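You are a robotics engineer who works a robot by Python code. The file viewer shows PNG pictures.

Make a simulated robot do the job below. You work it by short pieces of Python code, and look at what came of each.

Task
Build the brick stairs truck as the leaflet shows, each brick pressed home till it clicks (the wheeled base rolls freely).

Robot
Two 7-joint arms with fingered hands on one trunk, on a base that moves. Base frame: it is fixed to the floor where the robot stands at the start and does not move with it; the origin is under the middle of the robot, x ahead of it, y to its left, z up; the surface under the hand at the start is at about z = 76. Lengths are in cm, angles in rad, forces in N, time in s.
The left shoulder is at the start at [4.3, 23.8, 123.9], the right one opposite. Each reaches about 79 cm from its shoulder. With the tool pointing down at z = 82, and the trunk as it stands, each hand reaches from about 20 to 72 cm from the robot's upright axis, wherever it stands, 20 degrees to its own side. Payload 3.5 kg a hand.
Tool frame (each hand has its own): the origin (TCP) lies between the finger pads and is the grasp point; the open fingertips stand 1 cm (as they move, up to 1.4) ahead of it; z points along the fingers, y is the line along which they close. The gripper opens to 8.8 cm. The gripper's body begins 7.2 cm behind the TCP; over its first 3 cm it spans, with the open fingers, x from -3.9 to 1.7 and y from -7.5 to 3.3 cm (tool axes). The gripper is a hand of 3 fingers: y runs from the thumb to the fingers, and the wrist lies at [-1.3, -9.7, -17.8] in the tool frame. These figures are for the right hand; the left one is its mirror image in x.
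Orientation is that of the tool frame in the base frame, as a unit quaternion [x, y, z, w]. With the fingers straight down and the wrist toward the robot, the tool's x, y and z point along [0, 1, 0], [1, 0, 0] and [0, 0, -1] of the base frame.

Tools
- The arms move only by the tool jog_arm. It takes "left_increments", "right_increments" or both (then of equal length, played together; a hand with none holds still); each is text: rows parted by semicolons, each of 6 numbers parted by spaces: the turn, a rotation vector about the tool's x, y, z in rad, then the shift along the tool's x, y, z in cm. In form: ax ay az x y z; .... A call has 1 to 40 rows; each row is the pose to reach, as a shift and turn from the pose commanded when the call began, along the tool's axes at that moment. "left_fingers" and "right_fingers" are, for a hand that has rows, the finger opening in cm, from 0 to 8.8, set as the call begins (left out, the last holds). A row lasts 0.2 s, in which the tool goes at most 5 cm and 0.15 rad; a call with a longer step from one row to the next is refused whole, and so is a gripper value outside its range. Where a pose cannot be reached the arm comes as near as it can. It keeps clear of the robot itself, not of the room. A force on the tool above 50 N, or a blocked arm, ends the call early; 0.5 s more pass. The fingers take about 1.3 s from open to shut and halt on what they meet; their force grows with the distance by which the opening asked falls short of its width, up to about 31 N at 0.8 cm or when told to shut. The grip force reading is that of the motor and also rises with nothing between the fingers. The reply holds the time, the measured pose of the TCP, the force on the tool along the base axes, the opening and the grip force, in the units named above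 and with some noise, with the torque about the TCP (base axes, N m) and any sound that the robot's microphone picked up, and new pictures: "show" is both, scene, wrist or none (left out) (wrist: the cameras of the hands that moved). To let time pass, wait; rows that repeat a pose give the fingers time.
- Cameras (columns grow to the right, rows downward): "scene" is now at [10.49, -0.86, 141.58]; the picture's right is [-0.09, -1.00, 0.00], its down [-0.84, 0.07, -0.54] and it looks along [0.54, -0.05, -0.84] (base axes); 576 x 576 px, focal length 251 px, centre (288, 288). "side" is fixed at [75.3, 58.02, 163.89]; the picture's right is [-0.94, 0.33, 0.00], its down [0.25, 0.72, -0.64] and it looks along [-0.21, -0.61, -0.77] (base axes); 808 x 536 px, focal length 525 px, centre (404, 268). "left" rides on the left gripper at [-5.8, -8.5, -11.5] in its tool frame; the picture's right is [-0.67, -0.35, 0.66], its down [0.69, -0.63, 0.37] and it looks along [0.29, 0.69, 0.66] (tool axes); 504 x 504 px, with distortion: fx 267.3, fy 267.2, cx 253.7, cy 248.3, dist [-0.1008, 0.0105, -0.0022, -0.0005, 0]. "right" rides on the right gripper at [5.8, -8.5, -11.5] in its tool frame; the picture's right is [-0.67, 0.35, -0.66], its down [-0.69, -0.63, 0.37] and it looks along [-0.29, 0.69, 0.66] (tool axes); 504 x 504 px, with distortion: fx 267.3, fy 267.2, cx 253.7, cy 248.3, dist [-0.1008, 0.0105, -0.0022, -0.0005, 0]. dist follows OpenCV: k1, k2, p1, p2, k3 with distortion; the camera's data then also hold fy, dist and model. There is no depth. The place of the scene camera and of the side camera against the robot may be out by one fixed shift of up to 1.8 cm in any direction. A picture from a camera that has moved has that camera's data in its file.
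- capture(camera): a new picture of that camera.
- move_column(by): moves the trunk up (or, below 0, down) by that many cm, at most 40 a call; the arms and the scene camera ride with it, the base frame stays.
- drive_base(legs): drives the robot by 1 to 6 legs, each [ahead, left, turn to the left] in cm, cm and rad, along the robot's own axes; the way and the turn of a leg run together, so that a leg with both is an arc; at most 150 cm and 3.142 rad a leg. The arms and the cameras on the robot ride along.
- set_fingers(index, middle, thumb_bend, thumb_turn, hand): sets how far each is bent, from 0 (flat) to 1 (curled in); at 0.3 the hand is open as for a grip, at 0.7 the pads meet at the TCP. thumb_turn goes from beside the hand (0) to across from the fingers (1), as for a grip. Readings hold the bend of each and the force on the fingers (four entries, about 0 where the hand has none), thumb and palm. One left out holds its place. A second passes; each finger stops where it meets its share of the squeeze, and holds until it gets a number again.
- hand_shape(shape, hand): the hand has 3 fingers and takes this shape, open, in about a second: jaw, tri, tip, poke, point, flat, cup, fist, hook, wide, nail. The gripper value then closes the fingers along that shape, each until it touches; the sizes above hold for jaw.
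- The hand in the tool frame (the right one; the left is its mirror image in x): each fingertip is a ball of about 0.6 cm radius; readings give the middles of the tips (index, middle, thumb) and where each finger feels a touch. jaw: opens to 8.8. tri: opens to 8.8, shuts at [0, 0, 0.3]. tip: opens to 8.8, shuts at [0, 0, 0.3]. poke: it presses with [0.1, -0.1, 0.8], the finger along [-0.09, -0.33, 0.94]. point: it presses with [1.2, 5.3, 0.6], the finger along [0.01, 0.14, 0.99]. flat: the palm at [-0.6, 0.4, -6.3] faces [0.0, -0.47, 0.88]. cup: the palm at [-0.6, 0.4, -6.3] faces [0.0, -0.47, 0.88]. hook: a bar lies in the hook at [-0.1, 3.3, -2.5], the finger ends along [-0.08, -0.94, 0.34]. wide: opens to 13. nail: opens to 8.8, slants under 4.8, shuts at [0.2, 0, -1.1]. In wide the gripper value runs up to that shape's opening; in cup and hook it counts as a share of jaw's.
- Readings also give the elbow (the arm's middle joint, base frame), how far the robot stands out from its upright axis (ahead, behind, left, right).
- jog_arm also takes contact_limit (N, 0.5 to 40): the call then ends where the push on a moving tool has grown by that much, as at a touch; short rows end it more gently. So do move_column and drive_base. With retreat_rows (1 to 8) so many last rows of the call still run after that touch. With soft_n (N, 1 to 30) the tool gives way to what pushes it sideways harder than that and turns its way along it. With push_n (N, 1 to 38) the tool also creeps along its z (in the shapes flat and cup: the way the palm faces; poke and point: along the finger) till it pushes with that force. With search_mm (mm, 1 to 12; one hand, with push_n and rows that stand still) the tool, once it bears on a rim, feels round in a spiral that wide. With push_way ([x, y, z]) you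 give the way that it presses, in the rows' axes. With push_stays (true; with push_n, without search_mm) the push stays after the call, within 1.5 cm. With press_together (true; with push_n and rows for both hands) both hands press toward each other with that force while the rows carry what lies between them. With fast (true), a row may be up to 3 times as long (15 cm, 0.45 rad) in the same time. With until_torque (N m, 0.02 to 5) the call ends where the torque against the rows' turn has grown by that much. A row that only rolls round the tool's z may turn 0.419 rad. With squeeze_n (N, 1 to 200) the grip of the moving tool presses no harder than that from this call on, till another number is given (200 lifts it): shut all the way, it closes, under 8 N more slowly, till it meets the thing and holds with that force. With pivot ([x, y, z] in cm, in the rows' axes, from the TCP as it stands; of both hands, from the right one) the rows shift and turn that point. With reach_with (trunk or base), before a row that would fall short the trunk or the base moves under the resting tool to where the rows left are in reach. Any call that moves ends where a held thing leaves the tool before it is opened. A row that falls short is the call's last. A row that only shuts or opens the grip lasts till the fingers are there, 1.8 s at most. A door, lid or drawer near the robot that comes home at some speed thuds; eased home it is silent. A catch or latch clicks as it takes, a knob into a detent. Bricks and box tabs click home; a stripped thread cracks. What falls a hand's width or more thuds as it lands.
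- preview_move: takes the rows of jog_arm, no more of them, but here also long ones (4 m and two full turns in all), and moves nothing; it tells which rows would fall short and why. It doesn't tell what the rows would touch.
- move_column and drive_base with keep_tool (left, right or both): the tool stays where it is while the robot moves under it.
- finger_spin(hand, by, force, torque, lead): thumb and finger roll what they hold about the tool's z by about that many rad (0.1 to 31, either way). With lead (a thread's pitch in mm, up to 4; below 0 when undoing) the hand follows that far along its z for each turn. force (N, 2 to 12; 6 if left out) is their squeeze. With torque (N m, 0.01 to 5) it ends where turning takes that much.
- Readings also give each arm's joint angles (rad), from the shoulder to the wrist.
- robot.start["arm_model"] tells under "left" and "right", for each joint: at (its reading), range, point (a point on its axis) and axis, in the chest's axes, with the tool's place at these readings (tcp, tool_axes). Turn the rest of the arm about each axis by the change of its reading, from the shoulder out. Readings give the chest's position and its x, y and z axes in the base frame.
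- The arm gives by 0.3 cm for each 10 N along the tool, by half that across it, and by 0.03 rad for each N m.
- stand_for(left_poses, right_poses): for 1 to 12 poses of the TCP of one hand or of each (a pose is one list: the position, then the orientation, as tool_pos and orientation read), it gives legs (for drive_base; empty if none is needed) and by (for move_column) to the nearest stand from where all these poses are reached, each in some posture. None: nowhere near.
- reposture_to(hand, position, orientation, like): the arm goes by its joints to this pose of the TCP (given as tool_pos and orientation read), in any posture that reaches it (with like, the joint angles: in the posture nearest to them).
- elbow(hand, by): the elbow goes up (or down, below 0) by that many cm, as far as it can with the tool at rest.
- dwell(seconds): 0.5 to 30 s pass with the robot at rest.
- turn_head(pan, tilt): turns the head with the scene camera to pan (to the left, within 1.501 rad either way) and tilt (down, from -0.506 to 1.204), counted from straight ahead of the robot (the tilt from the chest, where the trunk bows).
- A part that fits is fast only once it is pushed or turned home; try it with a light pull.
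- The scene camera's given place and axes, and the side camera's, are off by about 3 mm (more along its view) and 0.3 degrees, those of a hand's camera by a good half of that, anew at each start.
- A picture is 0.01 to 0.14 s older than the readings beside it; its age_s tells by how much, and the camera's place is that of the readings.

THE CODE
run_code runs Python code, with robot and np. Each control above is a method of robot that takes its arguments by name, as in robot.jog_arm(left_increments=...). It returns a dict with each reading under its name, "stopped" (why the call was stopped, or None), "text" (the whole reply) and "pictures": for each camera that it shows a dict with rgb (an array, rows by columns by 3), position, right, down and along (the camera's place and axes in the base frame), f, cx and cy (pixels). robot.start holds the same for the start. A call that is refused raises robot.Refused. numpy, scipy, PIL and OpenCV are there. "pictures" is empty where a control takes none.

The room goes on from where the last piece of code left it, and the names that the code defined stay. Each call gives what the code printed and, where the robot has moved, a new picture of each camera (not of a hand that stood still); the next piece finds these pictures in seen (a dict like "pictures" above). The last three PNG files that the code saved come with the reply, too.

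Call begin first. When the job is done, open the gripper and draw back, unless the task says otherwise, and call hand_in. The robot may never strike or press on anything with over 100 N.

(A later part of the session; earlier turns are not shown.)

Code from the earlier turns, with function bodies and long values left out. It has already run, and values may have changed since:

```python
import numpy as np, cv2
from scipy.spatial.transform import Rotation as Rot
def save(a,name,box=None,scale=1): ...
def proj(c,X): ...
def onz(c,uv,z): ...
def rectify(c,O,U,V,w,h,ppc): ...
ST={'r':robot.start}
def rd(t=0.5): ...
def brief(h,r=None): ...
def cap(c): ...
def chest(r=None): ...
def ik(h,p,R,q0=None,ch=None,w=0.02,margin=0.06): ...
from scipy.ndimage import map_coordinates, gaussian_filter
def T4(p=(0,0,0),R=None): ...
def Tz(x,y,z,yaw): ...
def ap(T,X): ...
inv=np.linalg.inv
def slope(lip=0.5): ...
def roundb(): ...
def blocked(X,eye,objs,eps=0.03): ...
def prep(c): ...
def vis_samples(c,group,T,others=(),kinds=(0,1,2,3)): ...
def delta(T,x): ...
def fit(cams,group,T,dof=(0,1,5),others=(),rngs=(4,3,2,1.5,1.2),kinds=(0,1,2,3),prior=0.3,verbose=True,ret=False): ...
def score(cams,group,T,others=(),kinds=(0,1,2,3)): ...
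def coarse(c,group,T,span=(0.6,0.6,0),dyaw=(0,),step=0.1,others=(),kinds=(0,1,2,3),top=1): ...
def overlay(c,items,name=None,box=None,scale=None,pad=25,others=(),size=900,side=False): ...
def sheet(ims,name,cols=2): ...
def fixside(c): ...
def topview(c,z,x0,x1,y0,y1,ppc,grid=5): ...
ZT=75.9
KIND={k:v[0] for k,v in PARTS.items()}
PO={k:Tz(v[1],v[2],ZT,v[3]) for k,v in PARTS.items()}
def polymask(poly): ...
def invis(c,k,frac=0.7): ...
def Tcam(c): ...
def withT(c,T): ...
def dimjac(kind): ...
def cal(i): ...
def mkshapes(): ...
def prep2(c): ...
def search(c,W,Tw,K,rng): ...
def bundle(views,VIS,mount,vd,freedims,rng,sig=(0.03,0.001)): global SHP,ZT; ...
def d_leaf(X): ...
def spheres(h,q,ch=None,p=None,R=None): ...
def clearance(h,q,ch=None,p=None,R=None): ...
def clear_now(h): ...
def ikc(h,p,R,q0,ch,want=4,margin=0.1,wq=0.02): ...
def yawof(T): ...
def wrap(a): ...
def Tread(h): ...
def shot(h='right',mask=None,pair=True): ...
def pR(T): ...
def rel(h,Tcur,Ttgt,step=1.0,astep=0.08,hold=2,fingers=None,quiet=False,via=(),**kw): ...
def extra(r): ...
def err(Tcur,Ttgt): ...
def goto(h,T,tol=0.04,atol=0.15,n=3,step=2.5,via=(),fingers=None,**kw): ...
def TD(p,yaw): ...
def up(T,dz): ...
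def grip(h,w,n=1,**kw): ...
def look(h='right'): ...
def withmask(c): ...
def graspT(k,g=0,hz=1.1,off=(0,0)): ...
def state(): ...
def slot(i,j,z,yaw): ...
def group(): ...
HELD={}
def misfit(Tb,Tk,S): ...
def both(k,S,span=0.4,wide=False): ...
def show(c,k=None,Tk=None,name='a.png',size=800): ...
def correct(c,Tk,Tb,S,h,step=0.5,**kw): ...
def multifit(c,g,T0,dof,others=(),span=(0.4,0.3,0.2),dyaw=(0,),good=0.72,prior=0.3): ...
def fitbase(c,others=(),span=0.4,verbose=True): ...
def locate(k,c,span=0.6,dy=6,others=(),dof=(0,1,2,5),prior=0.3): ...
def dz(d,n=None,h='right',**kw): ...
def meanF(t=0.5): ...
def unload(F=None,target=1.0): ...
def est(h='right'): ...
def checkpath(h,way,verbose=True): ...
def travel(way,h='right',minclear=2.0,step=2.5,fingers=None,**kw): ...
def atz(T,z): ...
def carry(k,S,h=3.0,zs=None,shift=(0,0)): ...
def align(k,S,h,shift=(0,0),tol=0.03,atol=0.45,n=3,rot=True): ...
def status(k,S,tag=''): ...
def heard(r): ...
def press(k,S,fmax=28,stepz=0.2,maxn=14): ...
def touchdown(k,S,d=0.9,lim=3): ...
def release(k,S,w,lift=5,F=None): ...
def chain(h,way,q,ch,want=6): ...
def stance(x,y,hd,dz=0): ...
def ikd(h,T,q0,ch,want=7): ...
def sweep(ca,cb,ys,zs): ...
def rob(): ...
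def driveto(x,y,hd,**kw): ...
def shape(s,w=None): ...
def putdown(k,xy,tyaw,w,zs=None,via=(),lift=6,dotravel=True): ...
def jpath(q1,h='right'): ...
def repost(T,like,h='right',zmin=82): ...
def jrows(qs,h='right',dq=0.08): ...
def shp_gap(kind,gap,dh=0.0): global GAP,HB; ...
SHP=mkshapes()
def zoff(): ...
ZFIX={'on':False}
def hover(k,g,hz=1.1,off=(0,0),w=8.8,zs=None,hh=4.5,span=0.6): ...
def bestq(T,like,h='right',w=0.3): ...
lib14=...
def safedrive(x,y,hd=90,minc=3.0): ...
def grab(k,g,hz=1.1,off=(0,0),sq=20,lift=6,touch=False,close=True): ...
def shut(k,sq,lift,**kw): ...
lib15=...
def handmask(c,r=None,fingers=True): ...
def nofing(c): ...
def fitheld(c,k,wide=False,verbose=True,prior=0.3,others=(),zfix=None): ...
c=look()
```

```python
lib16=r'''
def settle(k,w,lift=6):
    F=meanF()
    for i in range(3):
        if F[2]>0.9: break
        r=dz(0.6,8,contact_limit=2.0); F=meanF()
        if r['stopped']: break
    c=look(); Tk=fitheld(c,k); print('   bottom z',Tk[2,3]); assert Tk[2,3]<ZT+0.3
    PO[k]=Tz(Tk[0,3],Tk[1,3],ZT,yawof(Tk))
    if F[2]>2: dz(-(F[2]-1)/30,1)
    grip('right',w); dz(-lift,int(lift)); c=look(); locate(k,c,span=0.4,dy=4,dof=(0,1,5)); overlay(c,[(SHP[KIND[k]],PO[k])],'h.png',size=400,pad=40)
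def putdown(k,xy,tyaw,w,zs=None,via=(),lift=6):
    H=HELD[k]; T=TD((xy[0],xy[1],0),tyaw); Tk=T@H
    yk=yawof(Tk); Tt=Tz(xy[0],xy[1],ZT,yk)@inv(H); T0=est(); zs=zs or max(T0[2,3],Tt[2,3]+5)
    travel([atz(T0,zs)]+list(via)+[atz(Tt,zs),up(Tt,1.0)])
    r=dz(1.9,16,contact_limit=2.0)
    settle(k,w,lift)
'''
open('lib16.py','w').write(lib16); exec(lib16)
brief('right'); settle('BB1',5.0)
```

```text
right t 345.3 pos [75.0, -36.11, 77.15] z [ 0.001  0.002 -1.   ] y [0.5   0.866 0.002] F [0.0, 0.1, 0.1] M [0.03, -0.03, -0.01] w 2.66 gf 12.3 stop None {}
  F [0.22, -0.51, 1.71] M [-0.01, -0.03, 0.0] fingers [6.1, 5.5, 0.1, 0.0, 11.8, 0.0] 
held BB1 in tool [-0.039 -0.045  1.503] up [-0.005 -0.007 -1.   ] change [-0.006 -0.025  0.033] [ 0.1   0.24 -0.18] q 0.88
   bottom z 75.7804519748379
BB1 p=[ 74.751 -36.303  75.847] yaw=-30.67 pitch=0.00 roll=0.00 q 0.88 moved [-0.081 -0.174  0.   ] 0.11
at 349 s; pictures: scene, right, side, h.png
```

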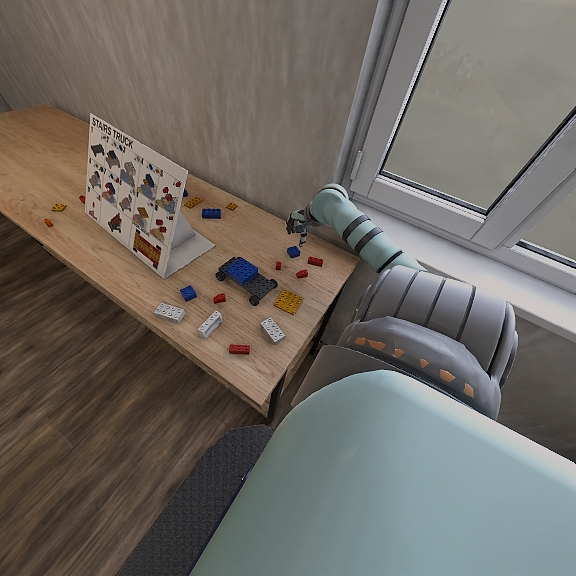

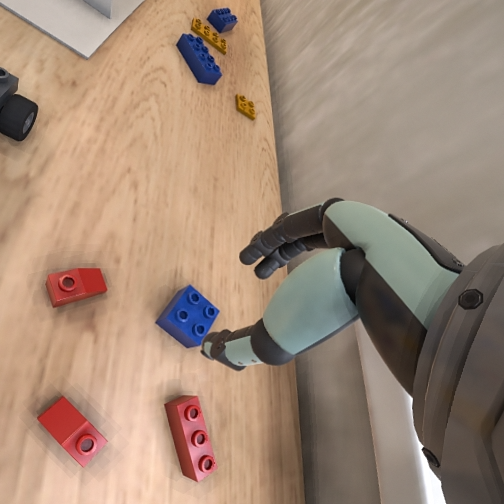

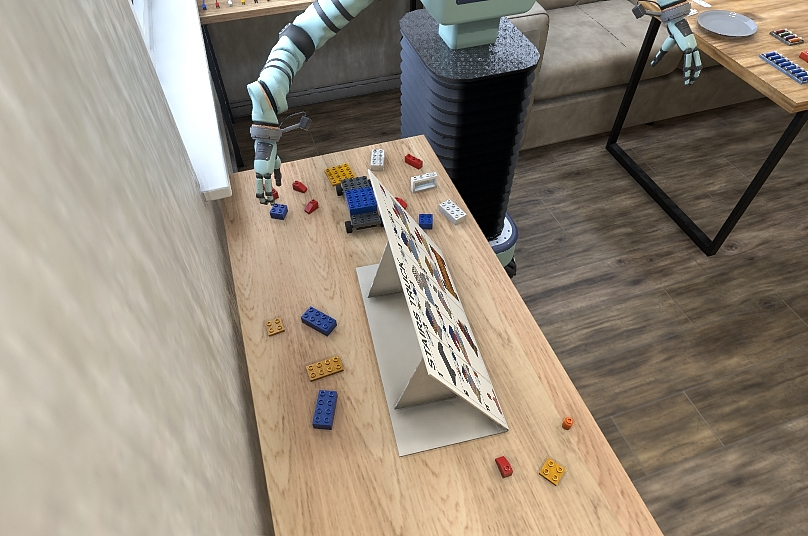

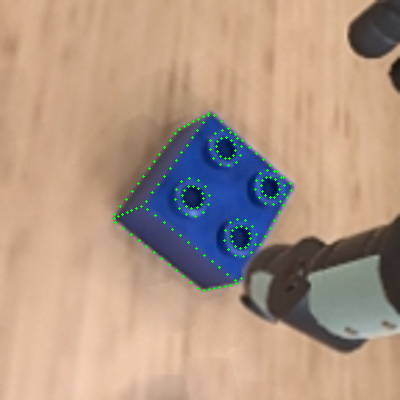

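```python
for k_,g in [('B2',180),('B2',90),('YPa',0),('YP24',90),('B1',0)]:
    G=graspT(k_,g); print(k_,g)
    for dzc in (-6,0,4):
        out=[]
        for dy in (-42,-35,-28):
            ch=stance(11.5,G[1,3]+dy,90,dzc)
            q,e,a,b=ikd('right',G,[0.1,1.2,-0.2,1.2,1.4,-1.0,0.3],ch,want=6)
            a2=clearance('right',ik('right',*pR(up(G,6)),q,ch,w=0.05)[0],ch)[0].min()
            out.append('dy%d: '%dy+('cl%.1f/%.1f %s'%(a,a2,np.round(q,1)) if e<0.15 else '-'))
        print('   ',dzc,' | '.join(out))
```

```text
B2 180
    -6 dy-42: cl6.9/9.7 [ 0.5  1.1 -0.2  0.5  2.3 -1.5 -1.2] | dy-35: cl9.3/11.0 [ 0.1  1.2 -0.1  0.9  2.4 -1.3 -1.2] | dy-28: cl9.6/11.5 [-0.2  1.3 -0.2  1.1  2.7 -1.1 -1.4]
    0 dy-42: - | dy-35: - | dy-28: cl7.3/10.4 [-0.   1.1 -0.1  0.8  2.4 -1.3 -1.4]
    4 dy-42: - | dy-35: - | dy-28: cl5.6/10.9 [ 0.2  1.1 -0.5  0.5  2.7 -1.3 -1.6]
B2 90
    -6 dy-42: cl3.0/1.5 [ 0.1  1.  -0.   1.4  0.8 -1.2  1.3] | dy-35: cl3.0/1.5 [-0.2  1.   0.1  1.6  0.8 -1.2  1.3] | dy-28: cl3.0/1.5 [-0.5  1.   0.2  1.7  0.8 -1.   1.4]
    0 dy-42: cl3.0/1.5 [ 0.2  0.9 -0.2  1.1  0.7 -1.   1.2] | dy-35: cl3.0/1.5 [-0.1  1.  -0.1  1.4  0.7 -1.   1.3] | dy-28: cl3.0/1.5 [-0.3  1.1 -0.1  1.5  0.6 -0.9  1.5]
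    4 dy-42: cl2.4/1.5 [ 0.3  0.9 -0.4  0.9  0.6 -0.8  1.3] | dy-35: cl2.8/1.5 [-0.   1.  -0.3  1.2  0.6 -0.8  1.4] | dy-28: cl2.8/1.5 [-0.2  1.2 -0.5  1.4  0.4 -0.7  1.8]
YPa 0
    -6 dy-42: cl5.2/5.6 [ 0.4  1.1 -0.3  0.9  0.9 -1.3  1.8] | dy-35: cl6.1/5.6 [ 0.1  1.1  0.   1.2  0.8 -1.4  1.8] | dy-28: cl6.1/6.6 [-0.2  1.2 -0.   1.4  0.9 -1.3  1.9]
    0 dy-42: - | dy-35: cl4.1/5.3 [ 0.2  1.  -0.2  0.9  0.7 -1.2  1.7] | dy-28: cl5.1/6.7 [-0.1  1.2 -0.3  1.2  0.8 -1.1  1.9]
    4 dy-42: - | dy-35: cl2.9/5.7 [ 0.3  1.  -0.6  0.7  0.8 -0.9  1.8] | dy-28: cl4.2/6.6 [ 0.   1.1 -0.5  1.   0.8 -1.   1.9]
YP24 90
    -6 dy-42: cl5.1/7.0 [ 0.1  1.2 -0.2  1.   2.  -0.8 -0.5] | dy-35: cl5.7/7.8 [-0.2  1.3 -0.1  1.2  2.  -0.7 -0.6] | dy-28: cl5.9/8.3 [-0.5  1.3  0.   1.4  2.2 -0.5 -0.8]
    0 dy-42: cl3.4/8.3 [ 0.5  1.1 -1.   0.7  2.7 -0.6 -1.1] | dy-35: cl5.6/8.9 [ 0.1  1.3 -0.6  1.   2.5 -0.5 -1. ] | dy-28: cl5.9/8.9 [-0.2  1.2 -0.3  1.2  2.4 -0.5 -1. ]
    4 dy-42: - | dy-35: cl4.7/8.9 [ 0.2  1.1 -0.8  0.8  2.7 -0.5 -1.2] | dy-28: cl5.7/8.9 [-0.1  1.2 -0.5  1.   2.7 -0.5 -1.3]
B1 0
    -6 dy-42: cl4.2/6.6 [ 0.3  1.4 -0.7  1.2  1.5 -0.4  0.5] | dy-35: cl5.2/6.6 [-0.1  1.5 -0.5  1.4  1.3 -0.3  0.6] | dy-28: cl4.9/6.6 [-0.5  1.4 -0.1  1.5  1.3 -0.3  0.5]
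    0 dy-42: cl3.0/6.5 [ 0.4  1.2 -1.   0.9  1.8 -0.3  0.1] | dy-35: cl4.2/6.6 [ 0.   1.3 -0.6  1.1  1.4 -0.3  0.3] | dy-28: cl4.2/6.6 [-0.3  1.2 -0.3  1.3  1.3 -0.3  0.3]
    4 dy-42: cl1.5/6.5 [ 0.5  1.  -1.   0.6  2.3 -0.3 -0.4] | dy-35: cl3.1/6.5 [ 0.1  1.1 -0.6  0.9  1.6 -0.3  0. ] | dy-28: cl3.3/6.3 [-0.2  1.1 -0.3  1.1  1.4 -0.3  0. ]
at 349 s; pictures: none, as the robot has not moved
```

```python
def enter(k,g,hz,w,dy=-33,zh=84,like=[0.1,1.2,-0.2,1.2,1.4,-1.0,0.3],minc=3.5):
    G=graspT(k,g,hz); ry=G[1,3]+dy; ch=stance(11.5,ry,90,-6)
    q,e,a,b=ikd('right',G,like,ch,want=7); print('grasp q',q.round(2),'e %.2f leaf %.1f wall %.1f'%(e,a,b))
    Tr=rob()@inv(Tz(11.5,ry,0,90))
    Th=Tr@atz(G,89)
    if est()[2,3]<88: dz(est()[2,3]-88.5,4)
    repost(Th,q,zmin=83)
    travel([Tr@atz(G,zh)],fingers=w)
    safedrive(11.5,ry,minc=minc)
enter('B2',180,1.1,8.8)
print(clear_now('right'))
```

```text
grasp q [-0.02  1.2  -0.07  0.98  2.43 -1.28 -1.19] e 0.00 leaf 9.4 wall 2.5
target q [-0.27  1.37  0.28  1.24  2.47 -1.41 -0.89] e 0.00
joint path: leaflet 24.9 wall 2.0 min tcp z 86.5 range [ 72.8 -39.2  86.5] [ 75.  -36.3  89. ]
Traceback (most recent call last):
  File "code65", line 11, in <module>
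    enter('B2',180,1.1,8.8)
    ~~~~~^^^^^^^^^^^^^^^^^^
  File "code65", line 8, in enter
    repost(Th,q,zmin=83)
    ~~~~~~^^^^^^^^^^^^^^
  File "code49", line 9, in repost
    assert e<0.2 and w[0]>4 and w[1]>3 and w[2]>zmin
           ^^^^^^^^^^^^^^^^^^^^^^^^^^^^^^^^^^^^^^^^^
AssertionError
at 350 s; pictures: scene, right, side
```

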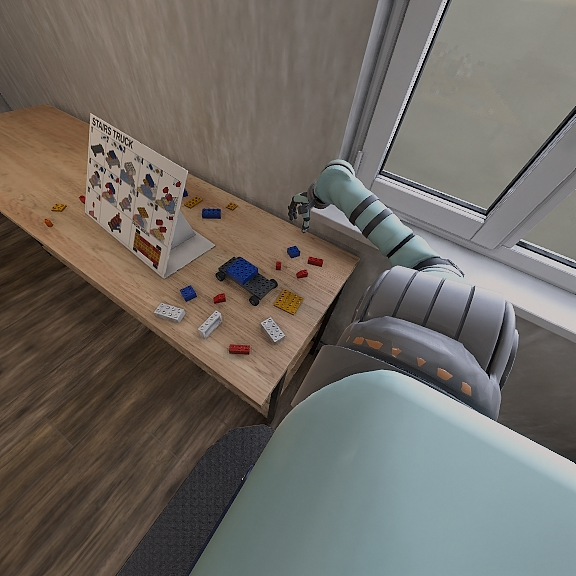

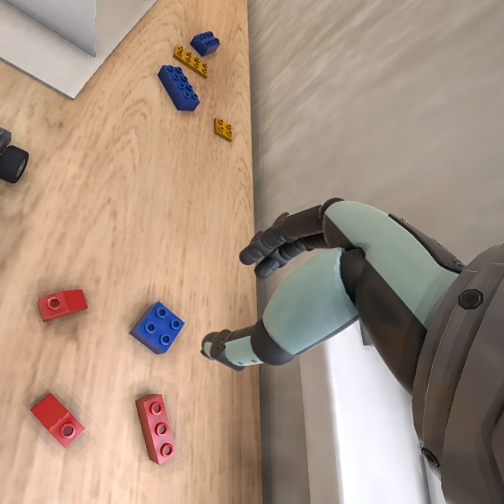

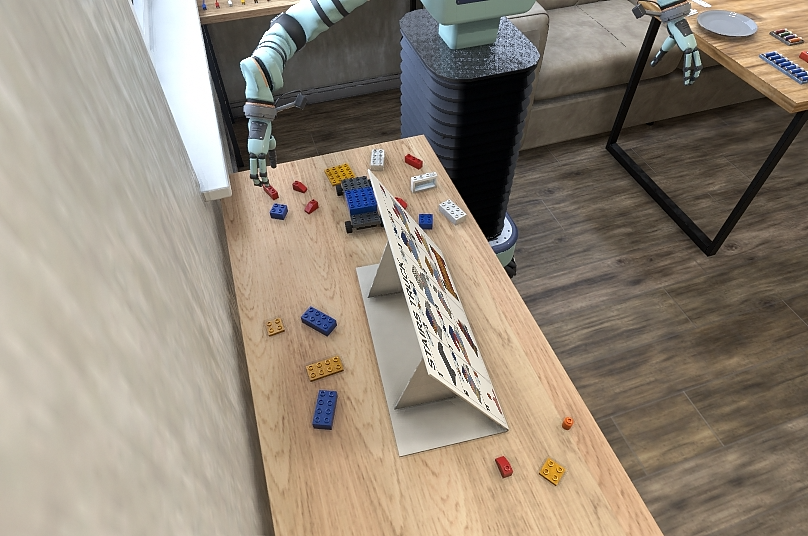

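```python
ca=look()
travel([TD((68,-28,90),60)]); cb=look()
def rectm(c,x,ys,zs,ppc=5):
    g=rectify(c,(x,ys[1],zs[1]),(0,-1,0),(0,0,-1),ys[1]-ys[0],zs[1]-zs[0],ppc).astype(float).mean(2)
    d=dict(c); d['rgb']=np.repeat((~cv2.dilate(c['mask'].astype(np.uint8),np.ones((15,15),np.uint8)).astype(bool))[...,None],3,2).astype(np.uint8)*255
    m=rectify(d,(x,ys[1],zs[1]),(0,-1,0),(0,0,-1),ys[1]-ys[0],zs[1]-zs[0],ppc)[...,0]>250
    return gaussian_filter(g,1)-gaussian_filter(g,4),cv2.erode(m.astype(np.uint8),np.ones((21,21),np.uint8))>0
for A_,B_ in ((ca,cb),(cb,cal(0)),(cb,cal(3))):
    out=[]
    for x in np.arange(86,98,0.5):
        a,ma=rectm(A_,x,(-30,15),(80,105)); b,mb=rectm(B_,x,(-30,15),(80,105)); m=ma&mb
        out.append((float(x),round(float(np.corrcoef(a[m],b[m])[0,1]),2)))
    print(m.sum(),out)
```

```text
path: leaflet 15.4 wall 13.3 table 21.7 ikerr 0.00 q [ 0.02  1.17  0.19  1.73  1.21 -1.39  1.04]
travel -> [68.03, -27.93, 90.07] F [-0.6, 0.6, -0.5] q [ 0.07  1.    0.31  1.75  1.17 -1.55  0.97] clear [15.3, 14.0, 16.8, 21.8] 
12488 [(86.0, 0.16), (86.5, 0.06), (87.0, -0.08), (87.5, -0.19), (88.0, -0.23), (88.5, -0.2), (89.0, -0.05), (89.5, 0.31), (90.0, 0.76), (90.5, 0.98), (91.0, 0.76), (91.5, 0.33), (92.0, -0.05), (92.5, -0.26), (93.0, -0.3), (93.5, -0.27), (94.0, -0.23), (94.5, -0.19), (95.0, -0.12), (95.5, -0.06), (96.0, -0.04), (96.5, -0.08), (97.0, -0.1), (97.5, -0.03)]
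numpy/lib/_function_base_impl.py:571: RuntimeWarning: Mean of empty slice.
  avg = a.mean(axis, **keepdims_kw)
numpy/_core/_methods.py:136: RuntimeWarning: invalid value encountered in divide
  ret = um.true_divide(
numpy/lib/_function_base_impl.py:3057: RuntimeWarning: Degrees of freedom <= 0 for slice
  c = cov(x, y, rowvar, dtype=dtype)
numpy/lib/_function_base_impl.py:2914: RuntimeWarning: divide by zero encountered in divide
  c *= np.true_divide(1, fact)
numpy/lib/_function_base_impl.py:2914: RuntimeWarning: invalid value encountered in multiply
  c *= np.true_divide(1, fact)
0 [(86.0, nan), (86.5, nan), (87.0, nan), (87.5, nan), (88.0, nan), (88.5, nan), (89.0, nan), (89.5, nan), (90.0, nan), (90.5, nan), (91.0, nan), (91.5, nan), (92.0, nan), (92.5, nan), (93.0, 0.73), (93.5, 0.61), (94.0, 0.96), (94.5, 1.0), (95.0, nan), (95.5, nan), (96.0, nan), (96.5, nan), (97.0, nan), (97.5, nan)]
12488 [(86.0, 0.24), (86.5, 0.35), (87.0, 0.47), (87.5, 0.61), (88.0, 0.76), (88.5, 0.87), (89.0, 0.95), (89.5, 0.97), (90.0, 0.95), (90.5, 0.88), (91.0, 0.79), (91.5, 0.66), (92.0, 0.56), (92.5, 0.44), (93.0, 0.32), (93.5, 0.2), (94.0, 0.13), (94.5, 0.06), (95.0, -0.0), (95.5, -0.08), (96.0, -0.12), (96.5, -0.16), (97.0, -0.15), (97.5, -0.12)]
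at 352 s; pictures: scene, right, side
```

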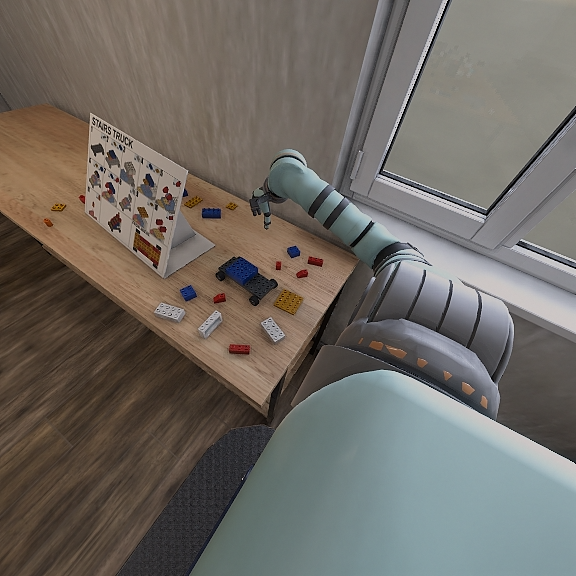

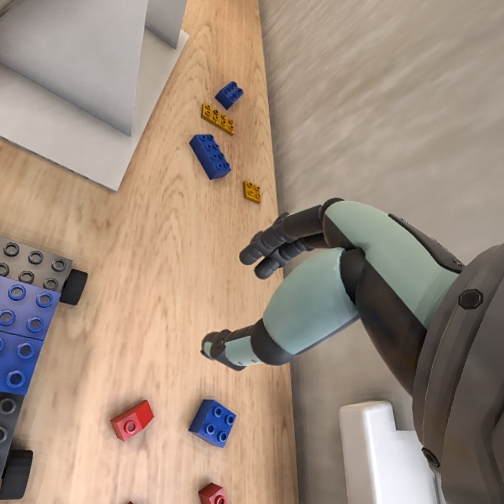

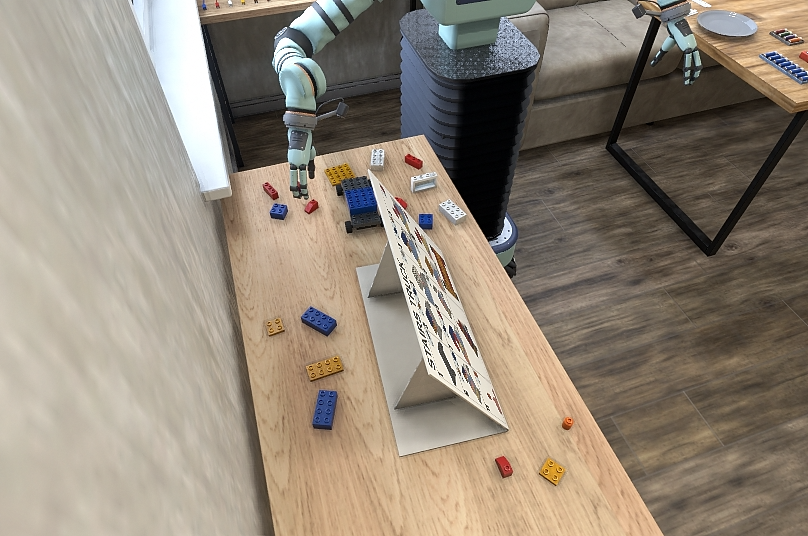

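```python
XWALL=90.0
def enter(k,g,hz,w,dy=-33,zh=84,like=[0.1,1.2,-0.2,1.2,1.4,-1.0,0.3],minc=3.5,dx=0):
    G=graspT(k,g,hz); ry=G[1,3]+dy; ch=stance(11.5,ry,90,-6)
    q,e,a,b=ikd('right',G,like,ch,want=7); print('grasp q',q.round(2),'e %.2f leaf %.1f wall %.1f'%(e,a,b))
    Tr=rob()@inv(Tz(11.5,ry,0,90))@T4((dx,0,0))
    Th=Tr@atz(G,89)
    if est()[2,3]<88: dz(est()[2,3]-88.5,4)
    repost(Th,q,zmin=83)
    travel([Tr@atz(G,zh)],fingers=w)
    safedrive(11.3,ry,minc=minc)
enter('B2',180,1.1,8.8,dx=-2.5)
c=hover('B2',180,w=8.8,zs=84)
```

```text
grasp q [-0.02  1.2  -0.07  0.98  2.43 -1.28 -1.19] e 0.00 leaf 9.4 wall 3.5
target q [-0.34  1.35  0.34  1.38  2.41 -1.35 -0.83] e 0.00
joint path: leaflet 15.3 wall 5.5 min tcp z 86.7 range [ 67.9 -38.9  86.7] [ 71.2 -28.1  90.3]
[71.3, -38.76, 89.01] [-0.342, 1.344, 0.356, 1.388, 2.396, -1.363, -0.813] None []
path: leaflet 25.6 wall 5.5 table 16.5 ikerr 0.00 q [-0.25  1.3   0.19  1.31  2.37 -1.27 -0.94]
travel -> [71.33, -38.62, 84.05] F [0.3, 0.5, -0.2] q [-0.25  1.26  0.23  1.31  2.34 -1.31 -0.91] clear [25.5, 16.0, 5.5, 16.6] 
drive clear leaflet 8.2 wall 5.5
robot [10.91, -36.3, 1.571] R [70.33, -2.53, 83.97] L [-22.89, 3.85, 97.04] None []
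path: leaflet 9.6 wall 3.5 table 14.3 ikerr 0.00 q [-0.13  1.22  0.18  1.12  2.35 -1.4  -1.01]
travel -> [73.34, -2.9, 81.94] F [-0.1, 0.2, 0.5] q [-0.13  1.22  0.18  1.12  2.36 -1.41 -1.  ] clear [10.4, 6.0, 3.4, 14.6] 
B2 p=[73.114 -2.759 75.847] yaw=-51.24 pitch=0.00 roll=0.00 q 0.86 moved [-0.098  0.225  0.   ] 0.20
at 360 s; pictures: scene, right, left, side, h.png
```

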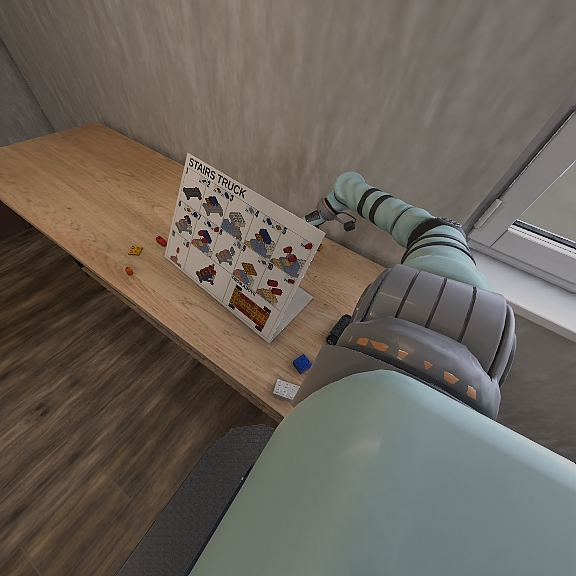

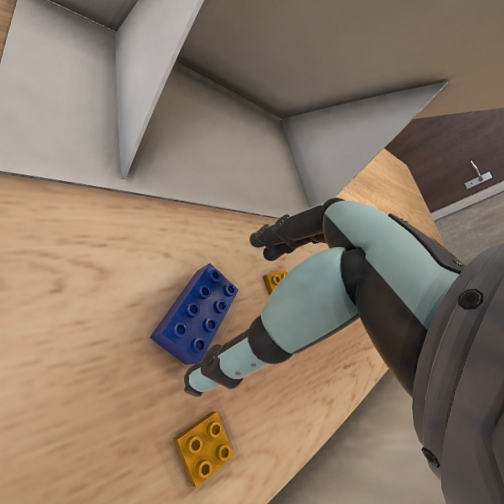

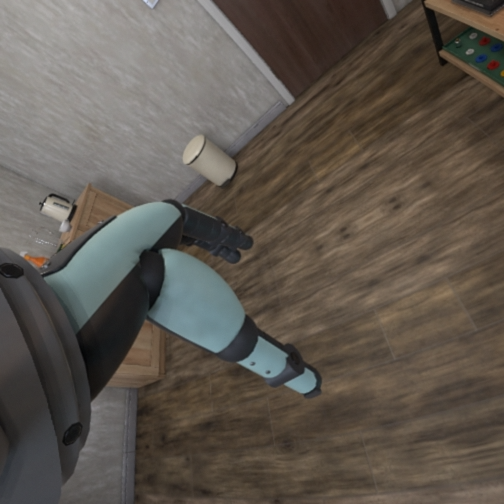

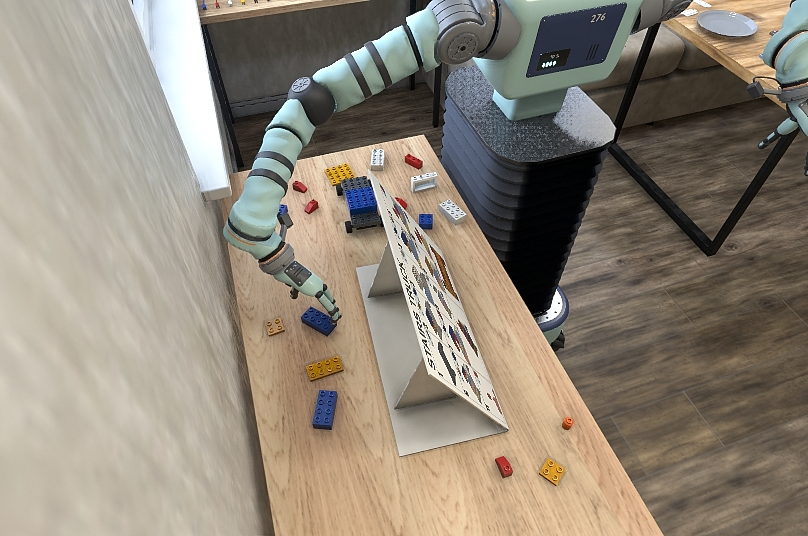

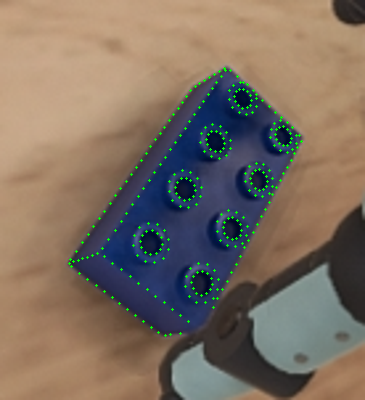

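```python
grab('B2',180,sq=15,lift=6)
travel([TD((72,-3,85),115)])
safedrive(11.3,-67)
checkpath('right',[TD((70,-29,84),80),TD((69.5,-29.3,84),15),TD((69.5,-29.3,78),15)])
putdown('B2',(69.5,-29.3),15,8.4,via=[TD((70,-29,84),70)],zs=84)
```

```text
B2 p=[73.115 -2.759 75.847] yaw=-51.23 pitch=0.00 roll=0.00 q 0.87 moved [0.001 0.    0.   ] 0.01
B2 p=[73.166 -2.745 75.847] yaw=-51.40 pitch=0.00 roll=0.00 q 0.80 moved [0.051 0.013 0.   ] -0.16
B2 p=[73.208 -2.808 75.847] yaw=-51.14 pitch=0.00 roll=0.00 q 0.72 moved [ 0.042 -0.063  0.   ] 0.26
B2 p=[73.102 -2.649 75.847] yaw=-51.40 pitch=0.00 roll=0.00 q 0.74 moved [-0.106  0.159  0.   ] -0.26
B2 p=[73.161 -2.873 75.847] yaw=-51.40 pitch=0.00 roll=0.00 q 0.64 moved [ 0.059 -0.224  0.   ] 0.00
z samples [77.25 77.25 77.15 77.2  77.18 77.31] tcp above table 1.38 off (array([-0.011,  0.006,  0.074]), array([-0.09 , -0.033, -0.159]))
grip 6.76 [0.0, 2.3, 0.0, 0.0, 2.3, 0.0] [None, [-0.71, 2.84, 0.39], [0.04, -3.4, 0.26]] [0.03, -0.07, -0.11] [[0.71, 4.52, 0.46], [-0.68, 3.42, 0.39], [-0.01, -3.87, 0.28]]
B2 p=[73.422 -3.148 75.847] yaw=-51.42 pitch=0.00 roll=0.00 q 0.66 moved [ 0.261 -0.276  0.   ] -0.02
  in tool [-0.014 -0.401  1.376]
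held B2 in tool [-0.125  0.041  1.585] up [ 0.043  0.005 -0.999] change [-0.443  0.109 -0.209] [ 2.49 -0.14 -0.46] q 0.85
path: leaflet 10.3 wall 6.5 table 17.5 ikerr 0.00 q [-0.36  1.28  0.31  1.38  2.24 -1.14 -0.74]
travel -> [71.95, -3.07, 85.07] F [-0.1, -0.1, 0.5] q [-0.39  1.3   0.31  1.4   2.25 -1.11 -0.74] clear [10.1, 18.0, 6.8, 18.0] 
drive clear leaflet 9.9 wall 6.4
robot [11.8, -67.21, 1.577] R [72.55, -34.06, 85.04] L [-22.43, -27.44, 97.02] None []
path: leaflet 10.1 wall 8.6 table 10.5 ikerr 0.00 q [ 0.04  0.72  0.22  1.66  0.68 -1.78  1.76]
path: leaflet 10.5 wall 6.1 table 10.9 ikerr 0.00 q [ 0.01  0.74  0.22  1.69  0.69 -1.74  1.79]
travel -> [69.36, -29.37, 78.63] F [0.6, -0.2, 0.2] q [-0.02  1.18 -0.16  1.72  0.93 -1.58  2.15] clear [11.8, 18.0, 14.7, 11.3] 
  >> ["stopped in row 11 (right hand): the force on the tool changed by as much as was asked; the commanded pose now lies on the row's line, as far along as the tool got"]
  F [-0.42, 0.32, 0.67] M [-0.04, 0.01, 0.02] fingers [3.7, 8.9, 0.2, 0.0, 12.4, 0.1] 
  >> ["stopped in row 3 (right hand): the force on the tool changed by as much as was asked; the commanded pose now lies on the row's line, as far along as the tool got"]
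  F [-0.21, 0.41, 1.15] M [-0.01, -0.02, 0.01] fingers [3.4, 9.2, 0.0, 0.1, 12.4, 0.0] 
held B2 in tool [-0.18  -0.058  1.565] up [ 0.06   0.014 -0.998] change [0.099 0.057 0.018] [ 0.98 -0.53 -0.68] q 0.82
   bottom z 75.90207465265999
B2 p=[ 69.259 -29.253  75.847] yaw=-165.80 pitch=0.00 roll=0.00 q 0.86 moved [-0.235 -0.085  0.   ] 0.44
at 385 s; pictures: scene, right, left, side, h.png
```

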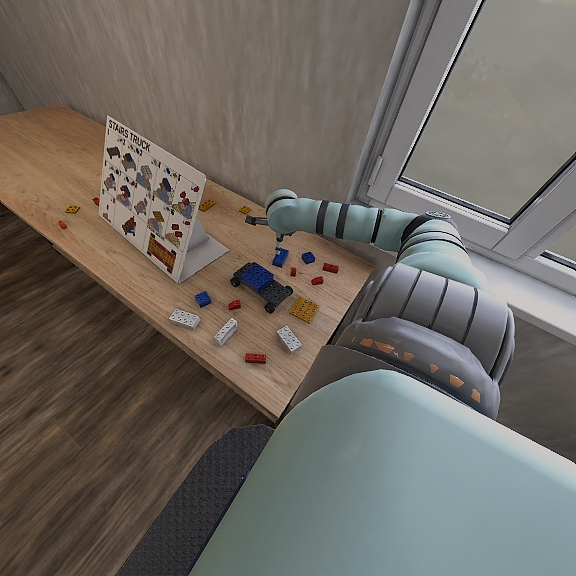

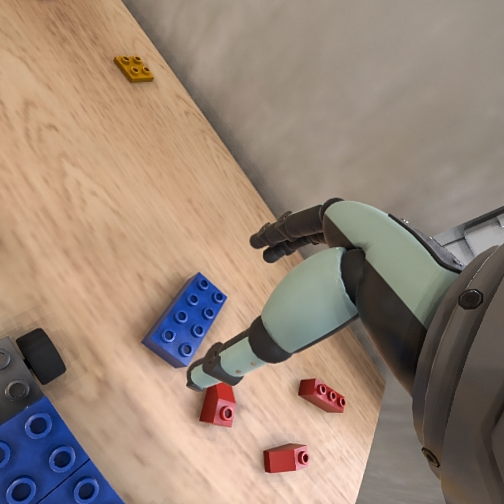

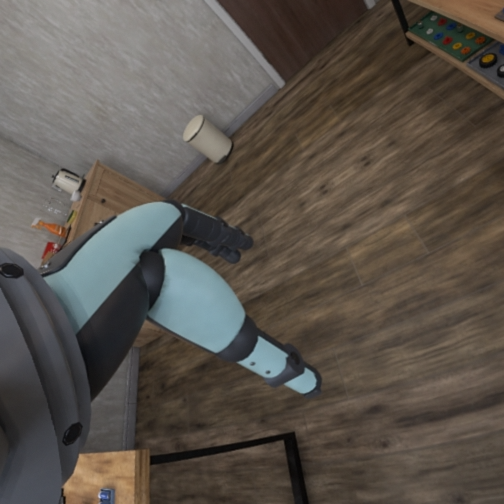

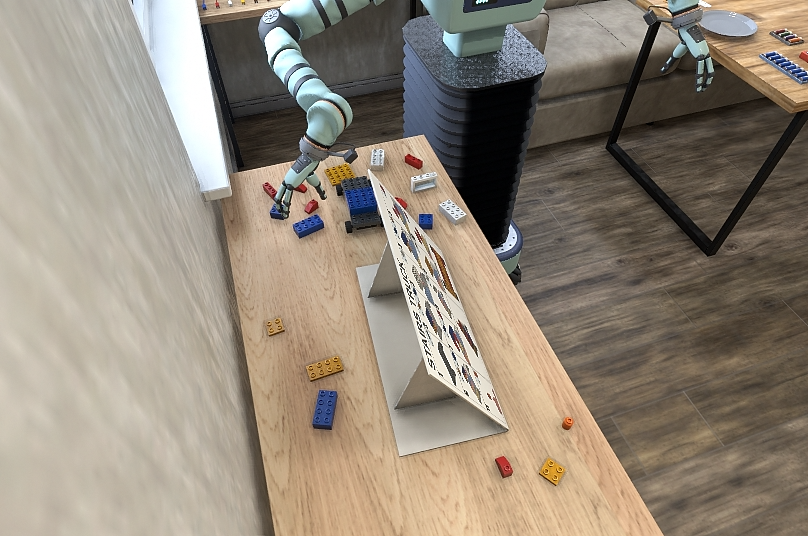

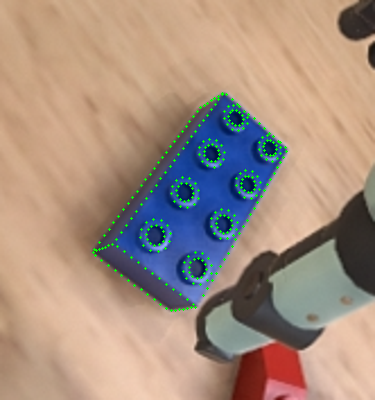

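```python
lib17=r'''
def shut(k,sq,lift,**kw):
    zin=ST['zin']
    grip('right',0,squeeze_n=sq,**kw)
    for i in range(8):
        r=rd(0.5); ff=r['right_finger forces']
        if ff[4]>0.75*sq and (r['right_shape'] in('tip','nail') or min(ff[0],ff[1])>0.2*sq): break
    print('grip',i,r['right_width'],r['right_finger forces'],r.get('right_touch'),r['right_mean force'],r['right_fingertips'])
    assert ff[4]>0.5*sq,'weak grip'
    c=look(); e=c['tool'][2,3]-ZT-zin; c['position']=c['position']-[0,0,e]; c['tool']=up(c['tool'],-e)
    locate(k,nofing(c),span=0.4,dy=6,dof=(0,1,5)); HELD[k]=inv(c['tool'])@PO[k]; print('  in tool',HELD[k][:3,3])
    if lift:
        dz(-lift,int(np.ceil(lift/0.8))); c=look(); Tk=fitheld(c,k); overlay(c,[(SHP[KIND[k]],Tk)],'h.png',size=450,pad=25,side=True)
    return c
'''
open('lib17.py','w').write(lib17); exec(lib17)
travel([TD((69.5,-33,89),15)],fingers=4.6)
enter('YPa',0,0.6,4.6,dx=-1.5,like=[0.1,1.1,0,1.2,0.8,-1.4,1.8])
c=hover('YPa',0,hz=0.6,w=4.6,zs=84,hh=5)
s=fixside(cap('side')); save(s['rgb'],'a.png',(210,200,400,360),5)
```

```text
path: leaflet 12.9 wall 14.6 table 21.5 ikerr 0.00 q [-0.27  1.36  0.19  1.96  1.24 -1.79  2.2 ]
travel -> [69.48, -33.33, 88.9] F [-0.4, 0.7, 0.4] q [-0.32  1.4   0.2   1.98  1.25 -1.75  2.22] clear [13.2, 18.0, 14.6, 21.7] 
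grasp q [-0.02  1.15 -0.09  1.28  0.9  -1.32  1.87] e 0.00 leaf 6.2 wall 2.4
target q [-0.18  1.27  0.28  1.58  1.18 -1.72  1.95] e 0.00
joint path: leaflet 13.1 wall 3.8 min tcp z 89.0 range [ 69.4 -33.8  89. ] [ 80.2 -32.9  89.6]
[80.17, -33.74, 88.97] [-0.201, 1.283, 0.291, 1.599, 1.201, -1.724, 1.957] None []
path: leaflet 17.9 wall 3.8 table 16.5 ikerr 0.00 q [-0.15  1.25  0.13  1.52  1.09 -1.57  1.96]
travel -> [80.4, -33.77, 84.09] F [0.1, 0.2, 0.3] q [-0.14  1.2   0.18  1.53  1.07 -1.61  1.93] clear [18.0, 18.0, 3.6, 16.8] 
drive clear leaflet 5.0 wall 3.8
robot [11.63, -37.37, 1.577] R [79.98, -4.52, 84.04] L [-22.73, 2.51, 96.9] None []
path: leaflet 5.2 wall 2.4 table 14.3 ikerr 0.00 q [-0.1   1.17  0.13  1.42  1.   -1.51  1.85]
travel -> [81.49, -4.8, 81.89] F [0.6, 0.6, 0.3] q [-0.12  1.18  0.15  1.44  1.   -1.52  1.86] clear [6.0, 8.0, 2.5, 14.7] 
YPa p=[81.449 -4.771 75.847] yaw=4.93 pitch=0.00 roll=0.00 q 0.93 moved [-0.177  0.127  0.   ] 0.09
at 392 s; pictures: scene, right, left, side, h.png, a.png
```

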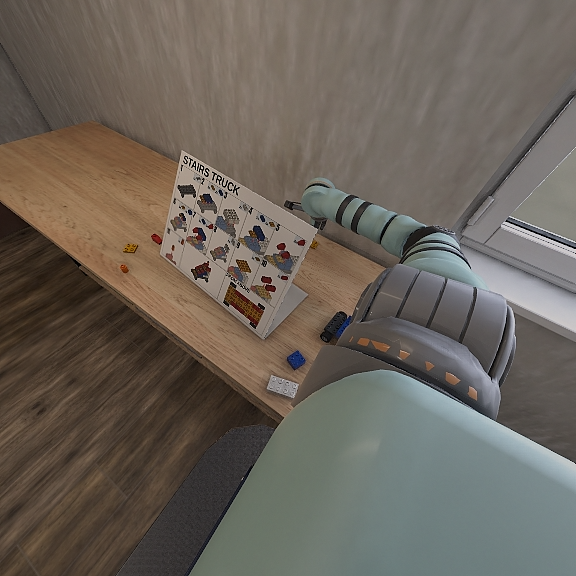

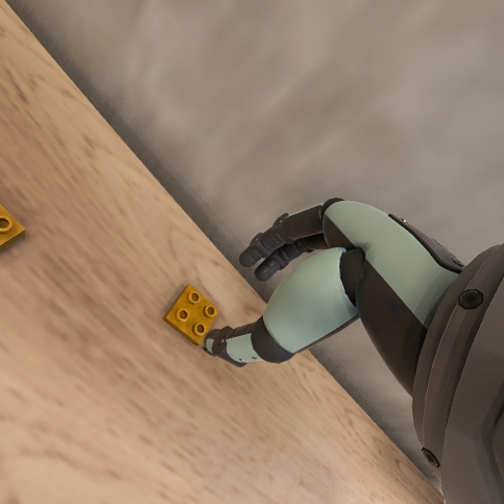

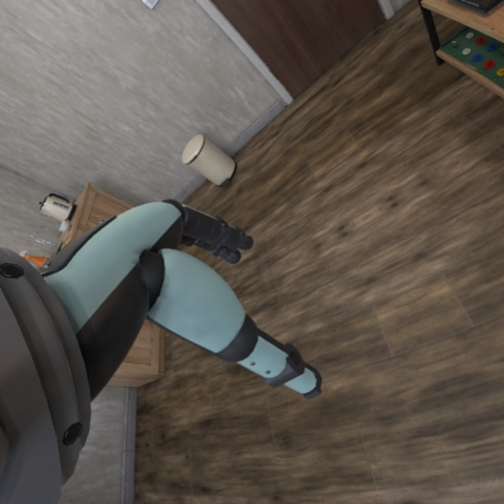

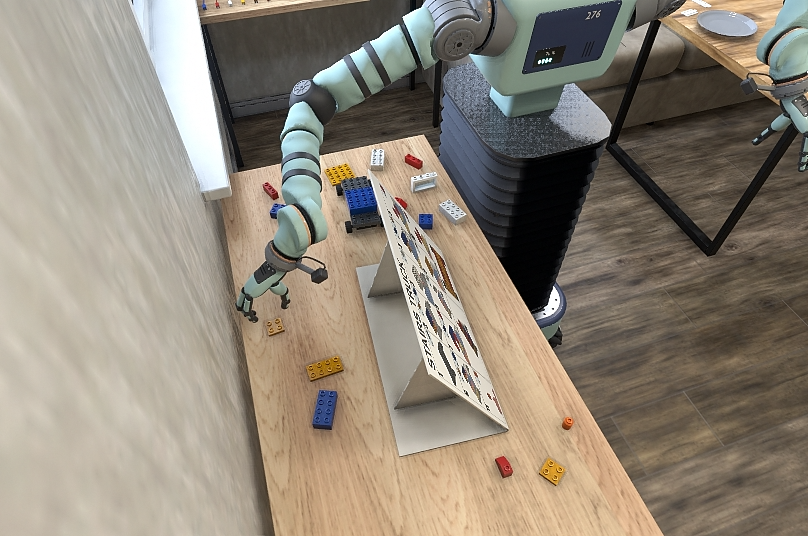

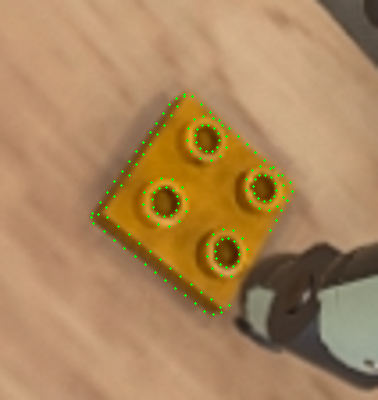

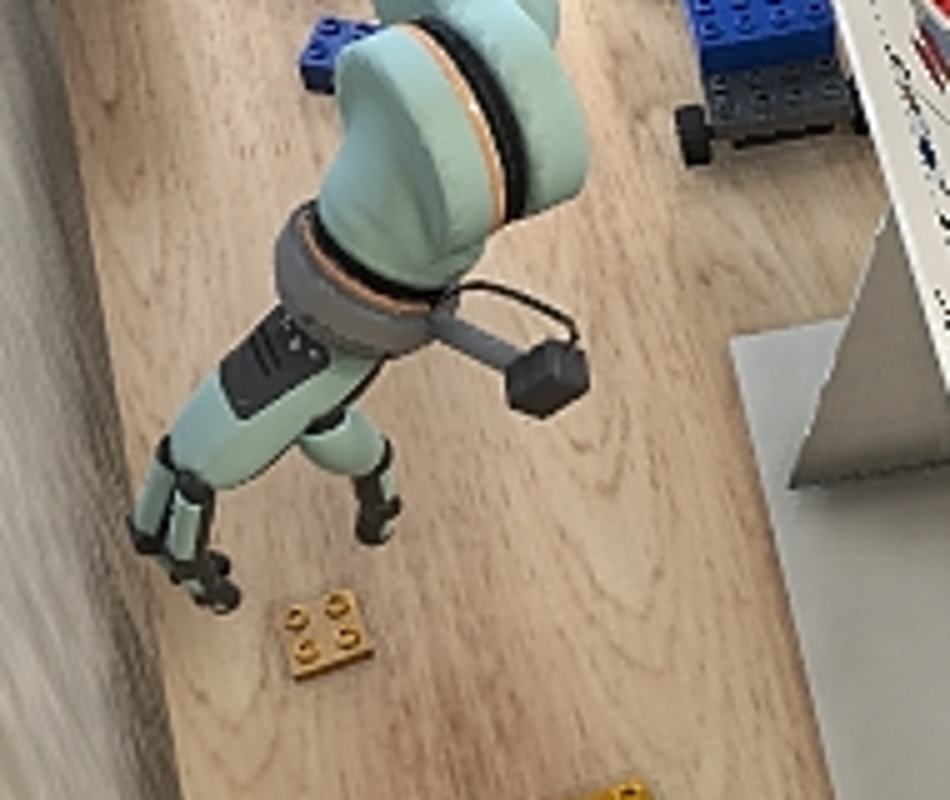

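```python
lib18=r'''
def feel(k,g,off=(0,0)):
    grab(k,g,hz=0.9,off=off,close=False)
    F0=meanF()
    r=dz(0.8,16,contact_limit=1.5); F=meanF(); c=look()
    z=(c['tool'][2,3]+ST['r']['right_tool_pos'][2])/2; print('touch at tcp height %.2f'%(z-ZT),ST['r']['right_fingertips'],ST['r'].get('right_touch'))
    ST['zin']=z-ZT; return F
'''
open('lib18.py','w').write(lib18); exec(lib18)
F=feel('YPa',0)
c=shut('YPa',8,0)
overlay(c,[(SHP['p22'],PO['YPa'])],'a.png',size=500,pad=25,side=True)
```

```text
YPa p=[81.45  -4.771 75.847] yaw=4.93 pitch=0.00 roll=0.00 q 0.94 moved [0.001 0.    0.   ] 0.01
YPa p=[81.518 -4.723 75.847] yaw=4.81 pitch=0.00 roll=0.00 q 0.90 moved [0.068 0.048 0.   ] -0.12
YPa p=[81.683 -4.76  75.847] yaw=4.68 pitch=0.00 roll=0.00 q 0.89 moved [ 0.164 -0.037  0.   ] -0.13
YPa p=[81.607 -4.84  75.847] yaw=4.98 pitch=0.00 roll=0.00 q 0.89 moved [-0.076 -0.08   0.   ] 0.29
z samples [77.01 77.08 77.01 77.08 77.06 76.98] tcp above table 1.19 off (array([-0.033,  0.067,  0.061]), array([0.061, 0.031, 0.122]))
  F [0.39, 0.39, 0.67] M [0.03, 0.01, -0.04] fingers [0.4, 0.0, 0.1, 0.0, 0.4, 0.0] 
  >> ["stopped in row 5 (right hand): the force on the tool changed by as much as was asked; the commanded pose now lies on the row's line, as far along as the tool got"]
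  F [0.15, 0.18, -0.23] M [-0.02, -0.04, 0.01] fingers [0.2, 0.0, 0.0, 0.0, 0.1, 0.1] 
touch at tcp height 1.04 [[0.73, 2.94, 0.28], [-0.76, 2.9, 0.28], [0.05, -3.08, 0.27]] None
grip 7 2.66 [3.0, 1.6, 0.0, 0.1, 4.7, 0.1] [[0.63, 1.41, 0.6], [-0.71, 1.43, 0.61], [-0.02, -1.76, 0.63]] [0.68, -0.21, 4.22] [[0.69, 1.84, 0.34], [-0.73, 1.74, 0.21], [0.07, -1.95, 0.1]]
YPa p=[81.291 -4.629 75.847] yaw=7.29 pitch=0.00 roll=0.00 q 0.64 moved [-0.316  0.211  0.   ] 2.32
  in tool [ 0.1   -0.36   1.041]
at 404 s; pictures: scene, right, side, a.png
```

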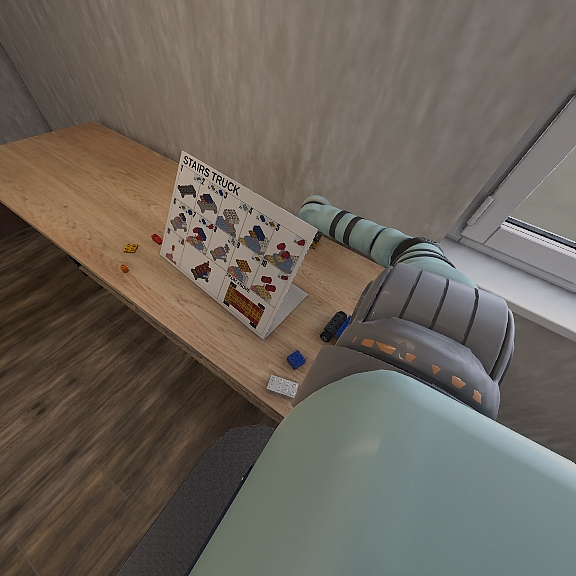

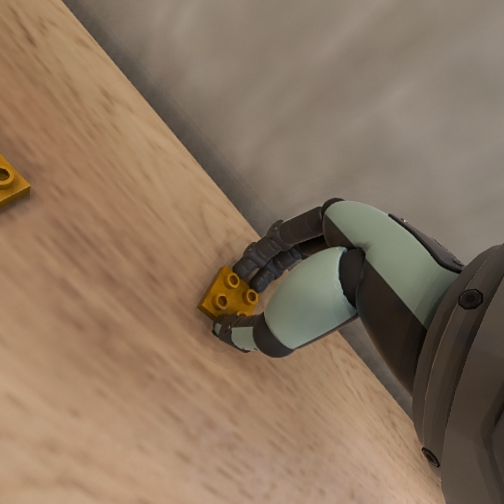

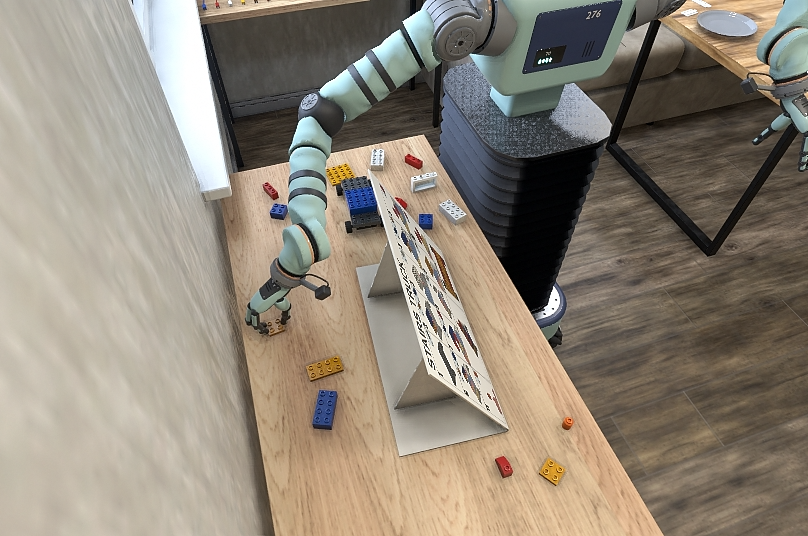

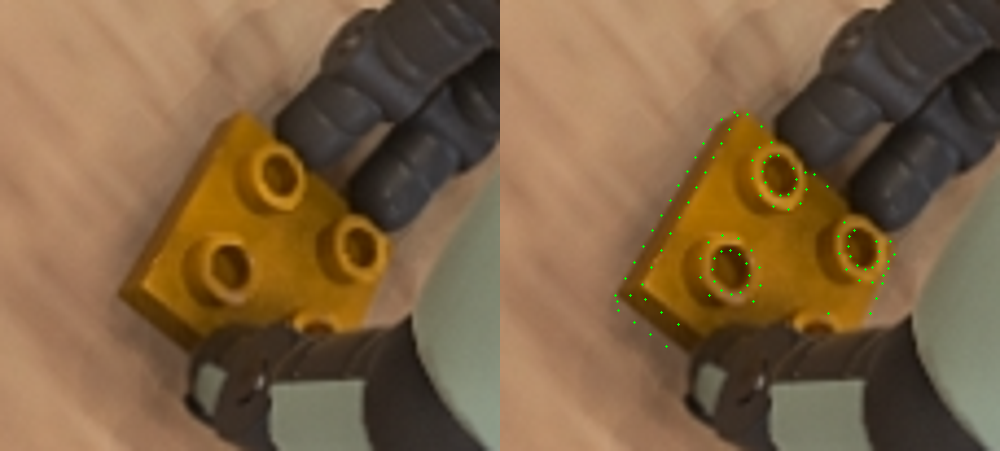

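```python
grip('right',4.3); meanF()
for i in range(6):
    dz(0.08,1); F=meanF(); c=look(); print(c['tool'][2,3]-ZT,ST['r']['right_tool_pos'][2]-ZT,ST['r']['right_fingertips'],ST['r'].get('right_touch'))
    if F[2]>2.5: break
```

```text
F [-0.13, 0.09, -0.3] M [0.01, 0.0, 0.02] fingers [0.0, 0.0, 0.1, 0.1, 0.0, 0.1] 
  F [0.44, -0.12, 1.96] M [0.02, -0.08, 0.03] fingers [0.7, 1.2, 0.1, 0.0, 0.2, 0.0] 
1.096295957775979 1.1527526907216554 [[0.75, 2.69, 0.41], [-0.66, 2.74, 0.35], [0.01, -2.79, 0.35]] [[1.23, 2.88, 1.07], [-1.09, 2.69, 1.06], None]
  F [0.59, 0.44, 4.14] M [-0.04, -0.1, -0.04] fingers [0.0, 3.7, 0.0, 0.0, 0.3, 0.0] 
1.0833714874553948 1.0727526907216571 [[0.7, 2.75, 0.39], [-0.67, 2.86, 0.43], [-0.07, -2.76, 0.35]] [None, [-1.09, 2.74, 0.99], None]
at 409 s; pictures: scene, right, side
```

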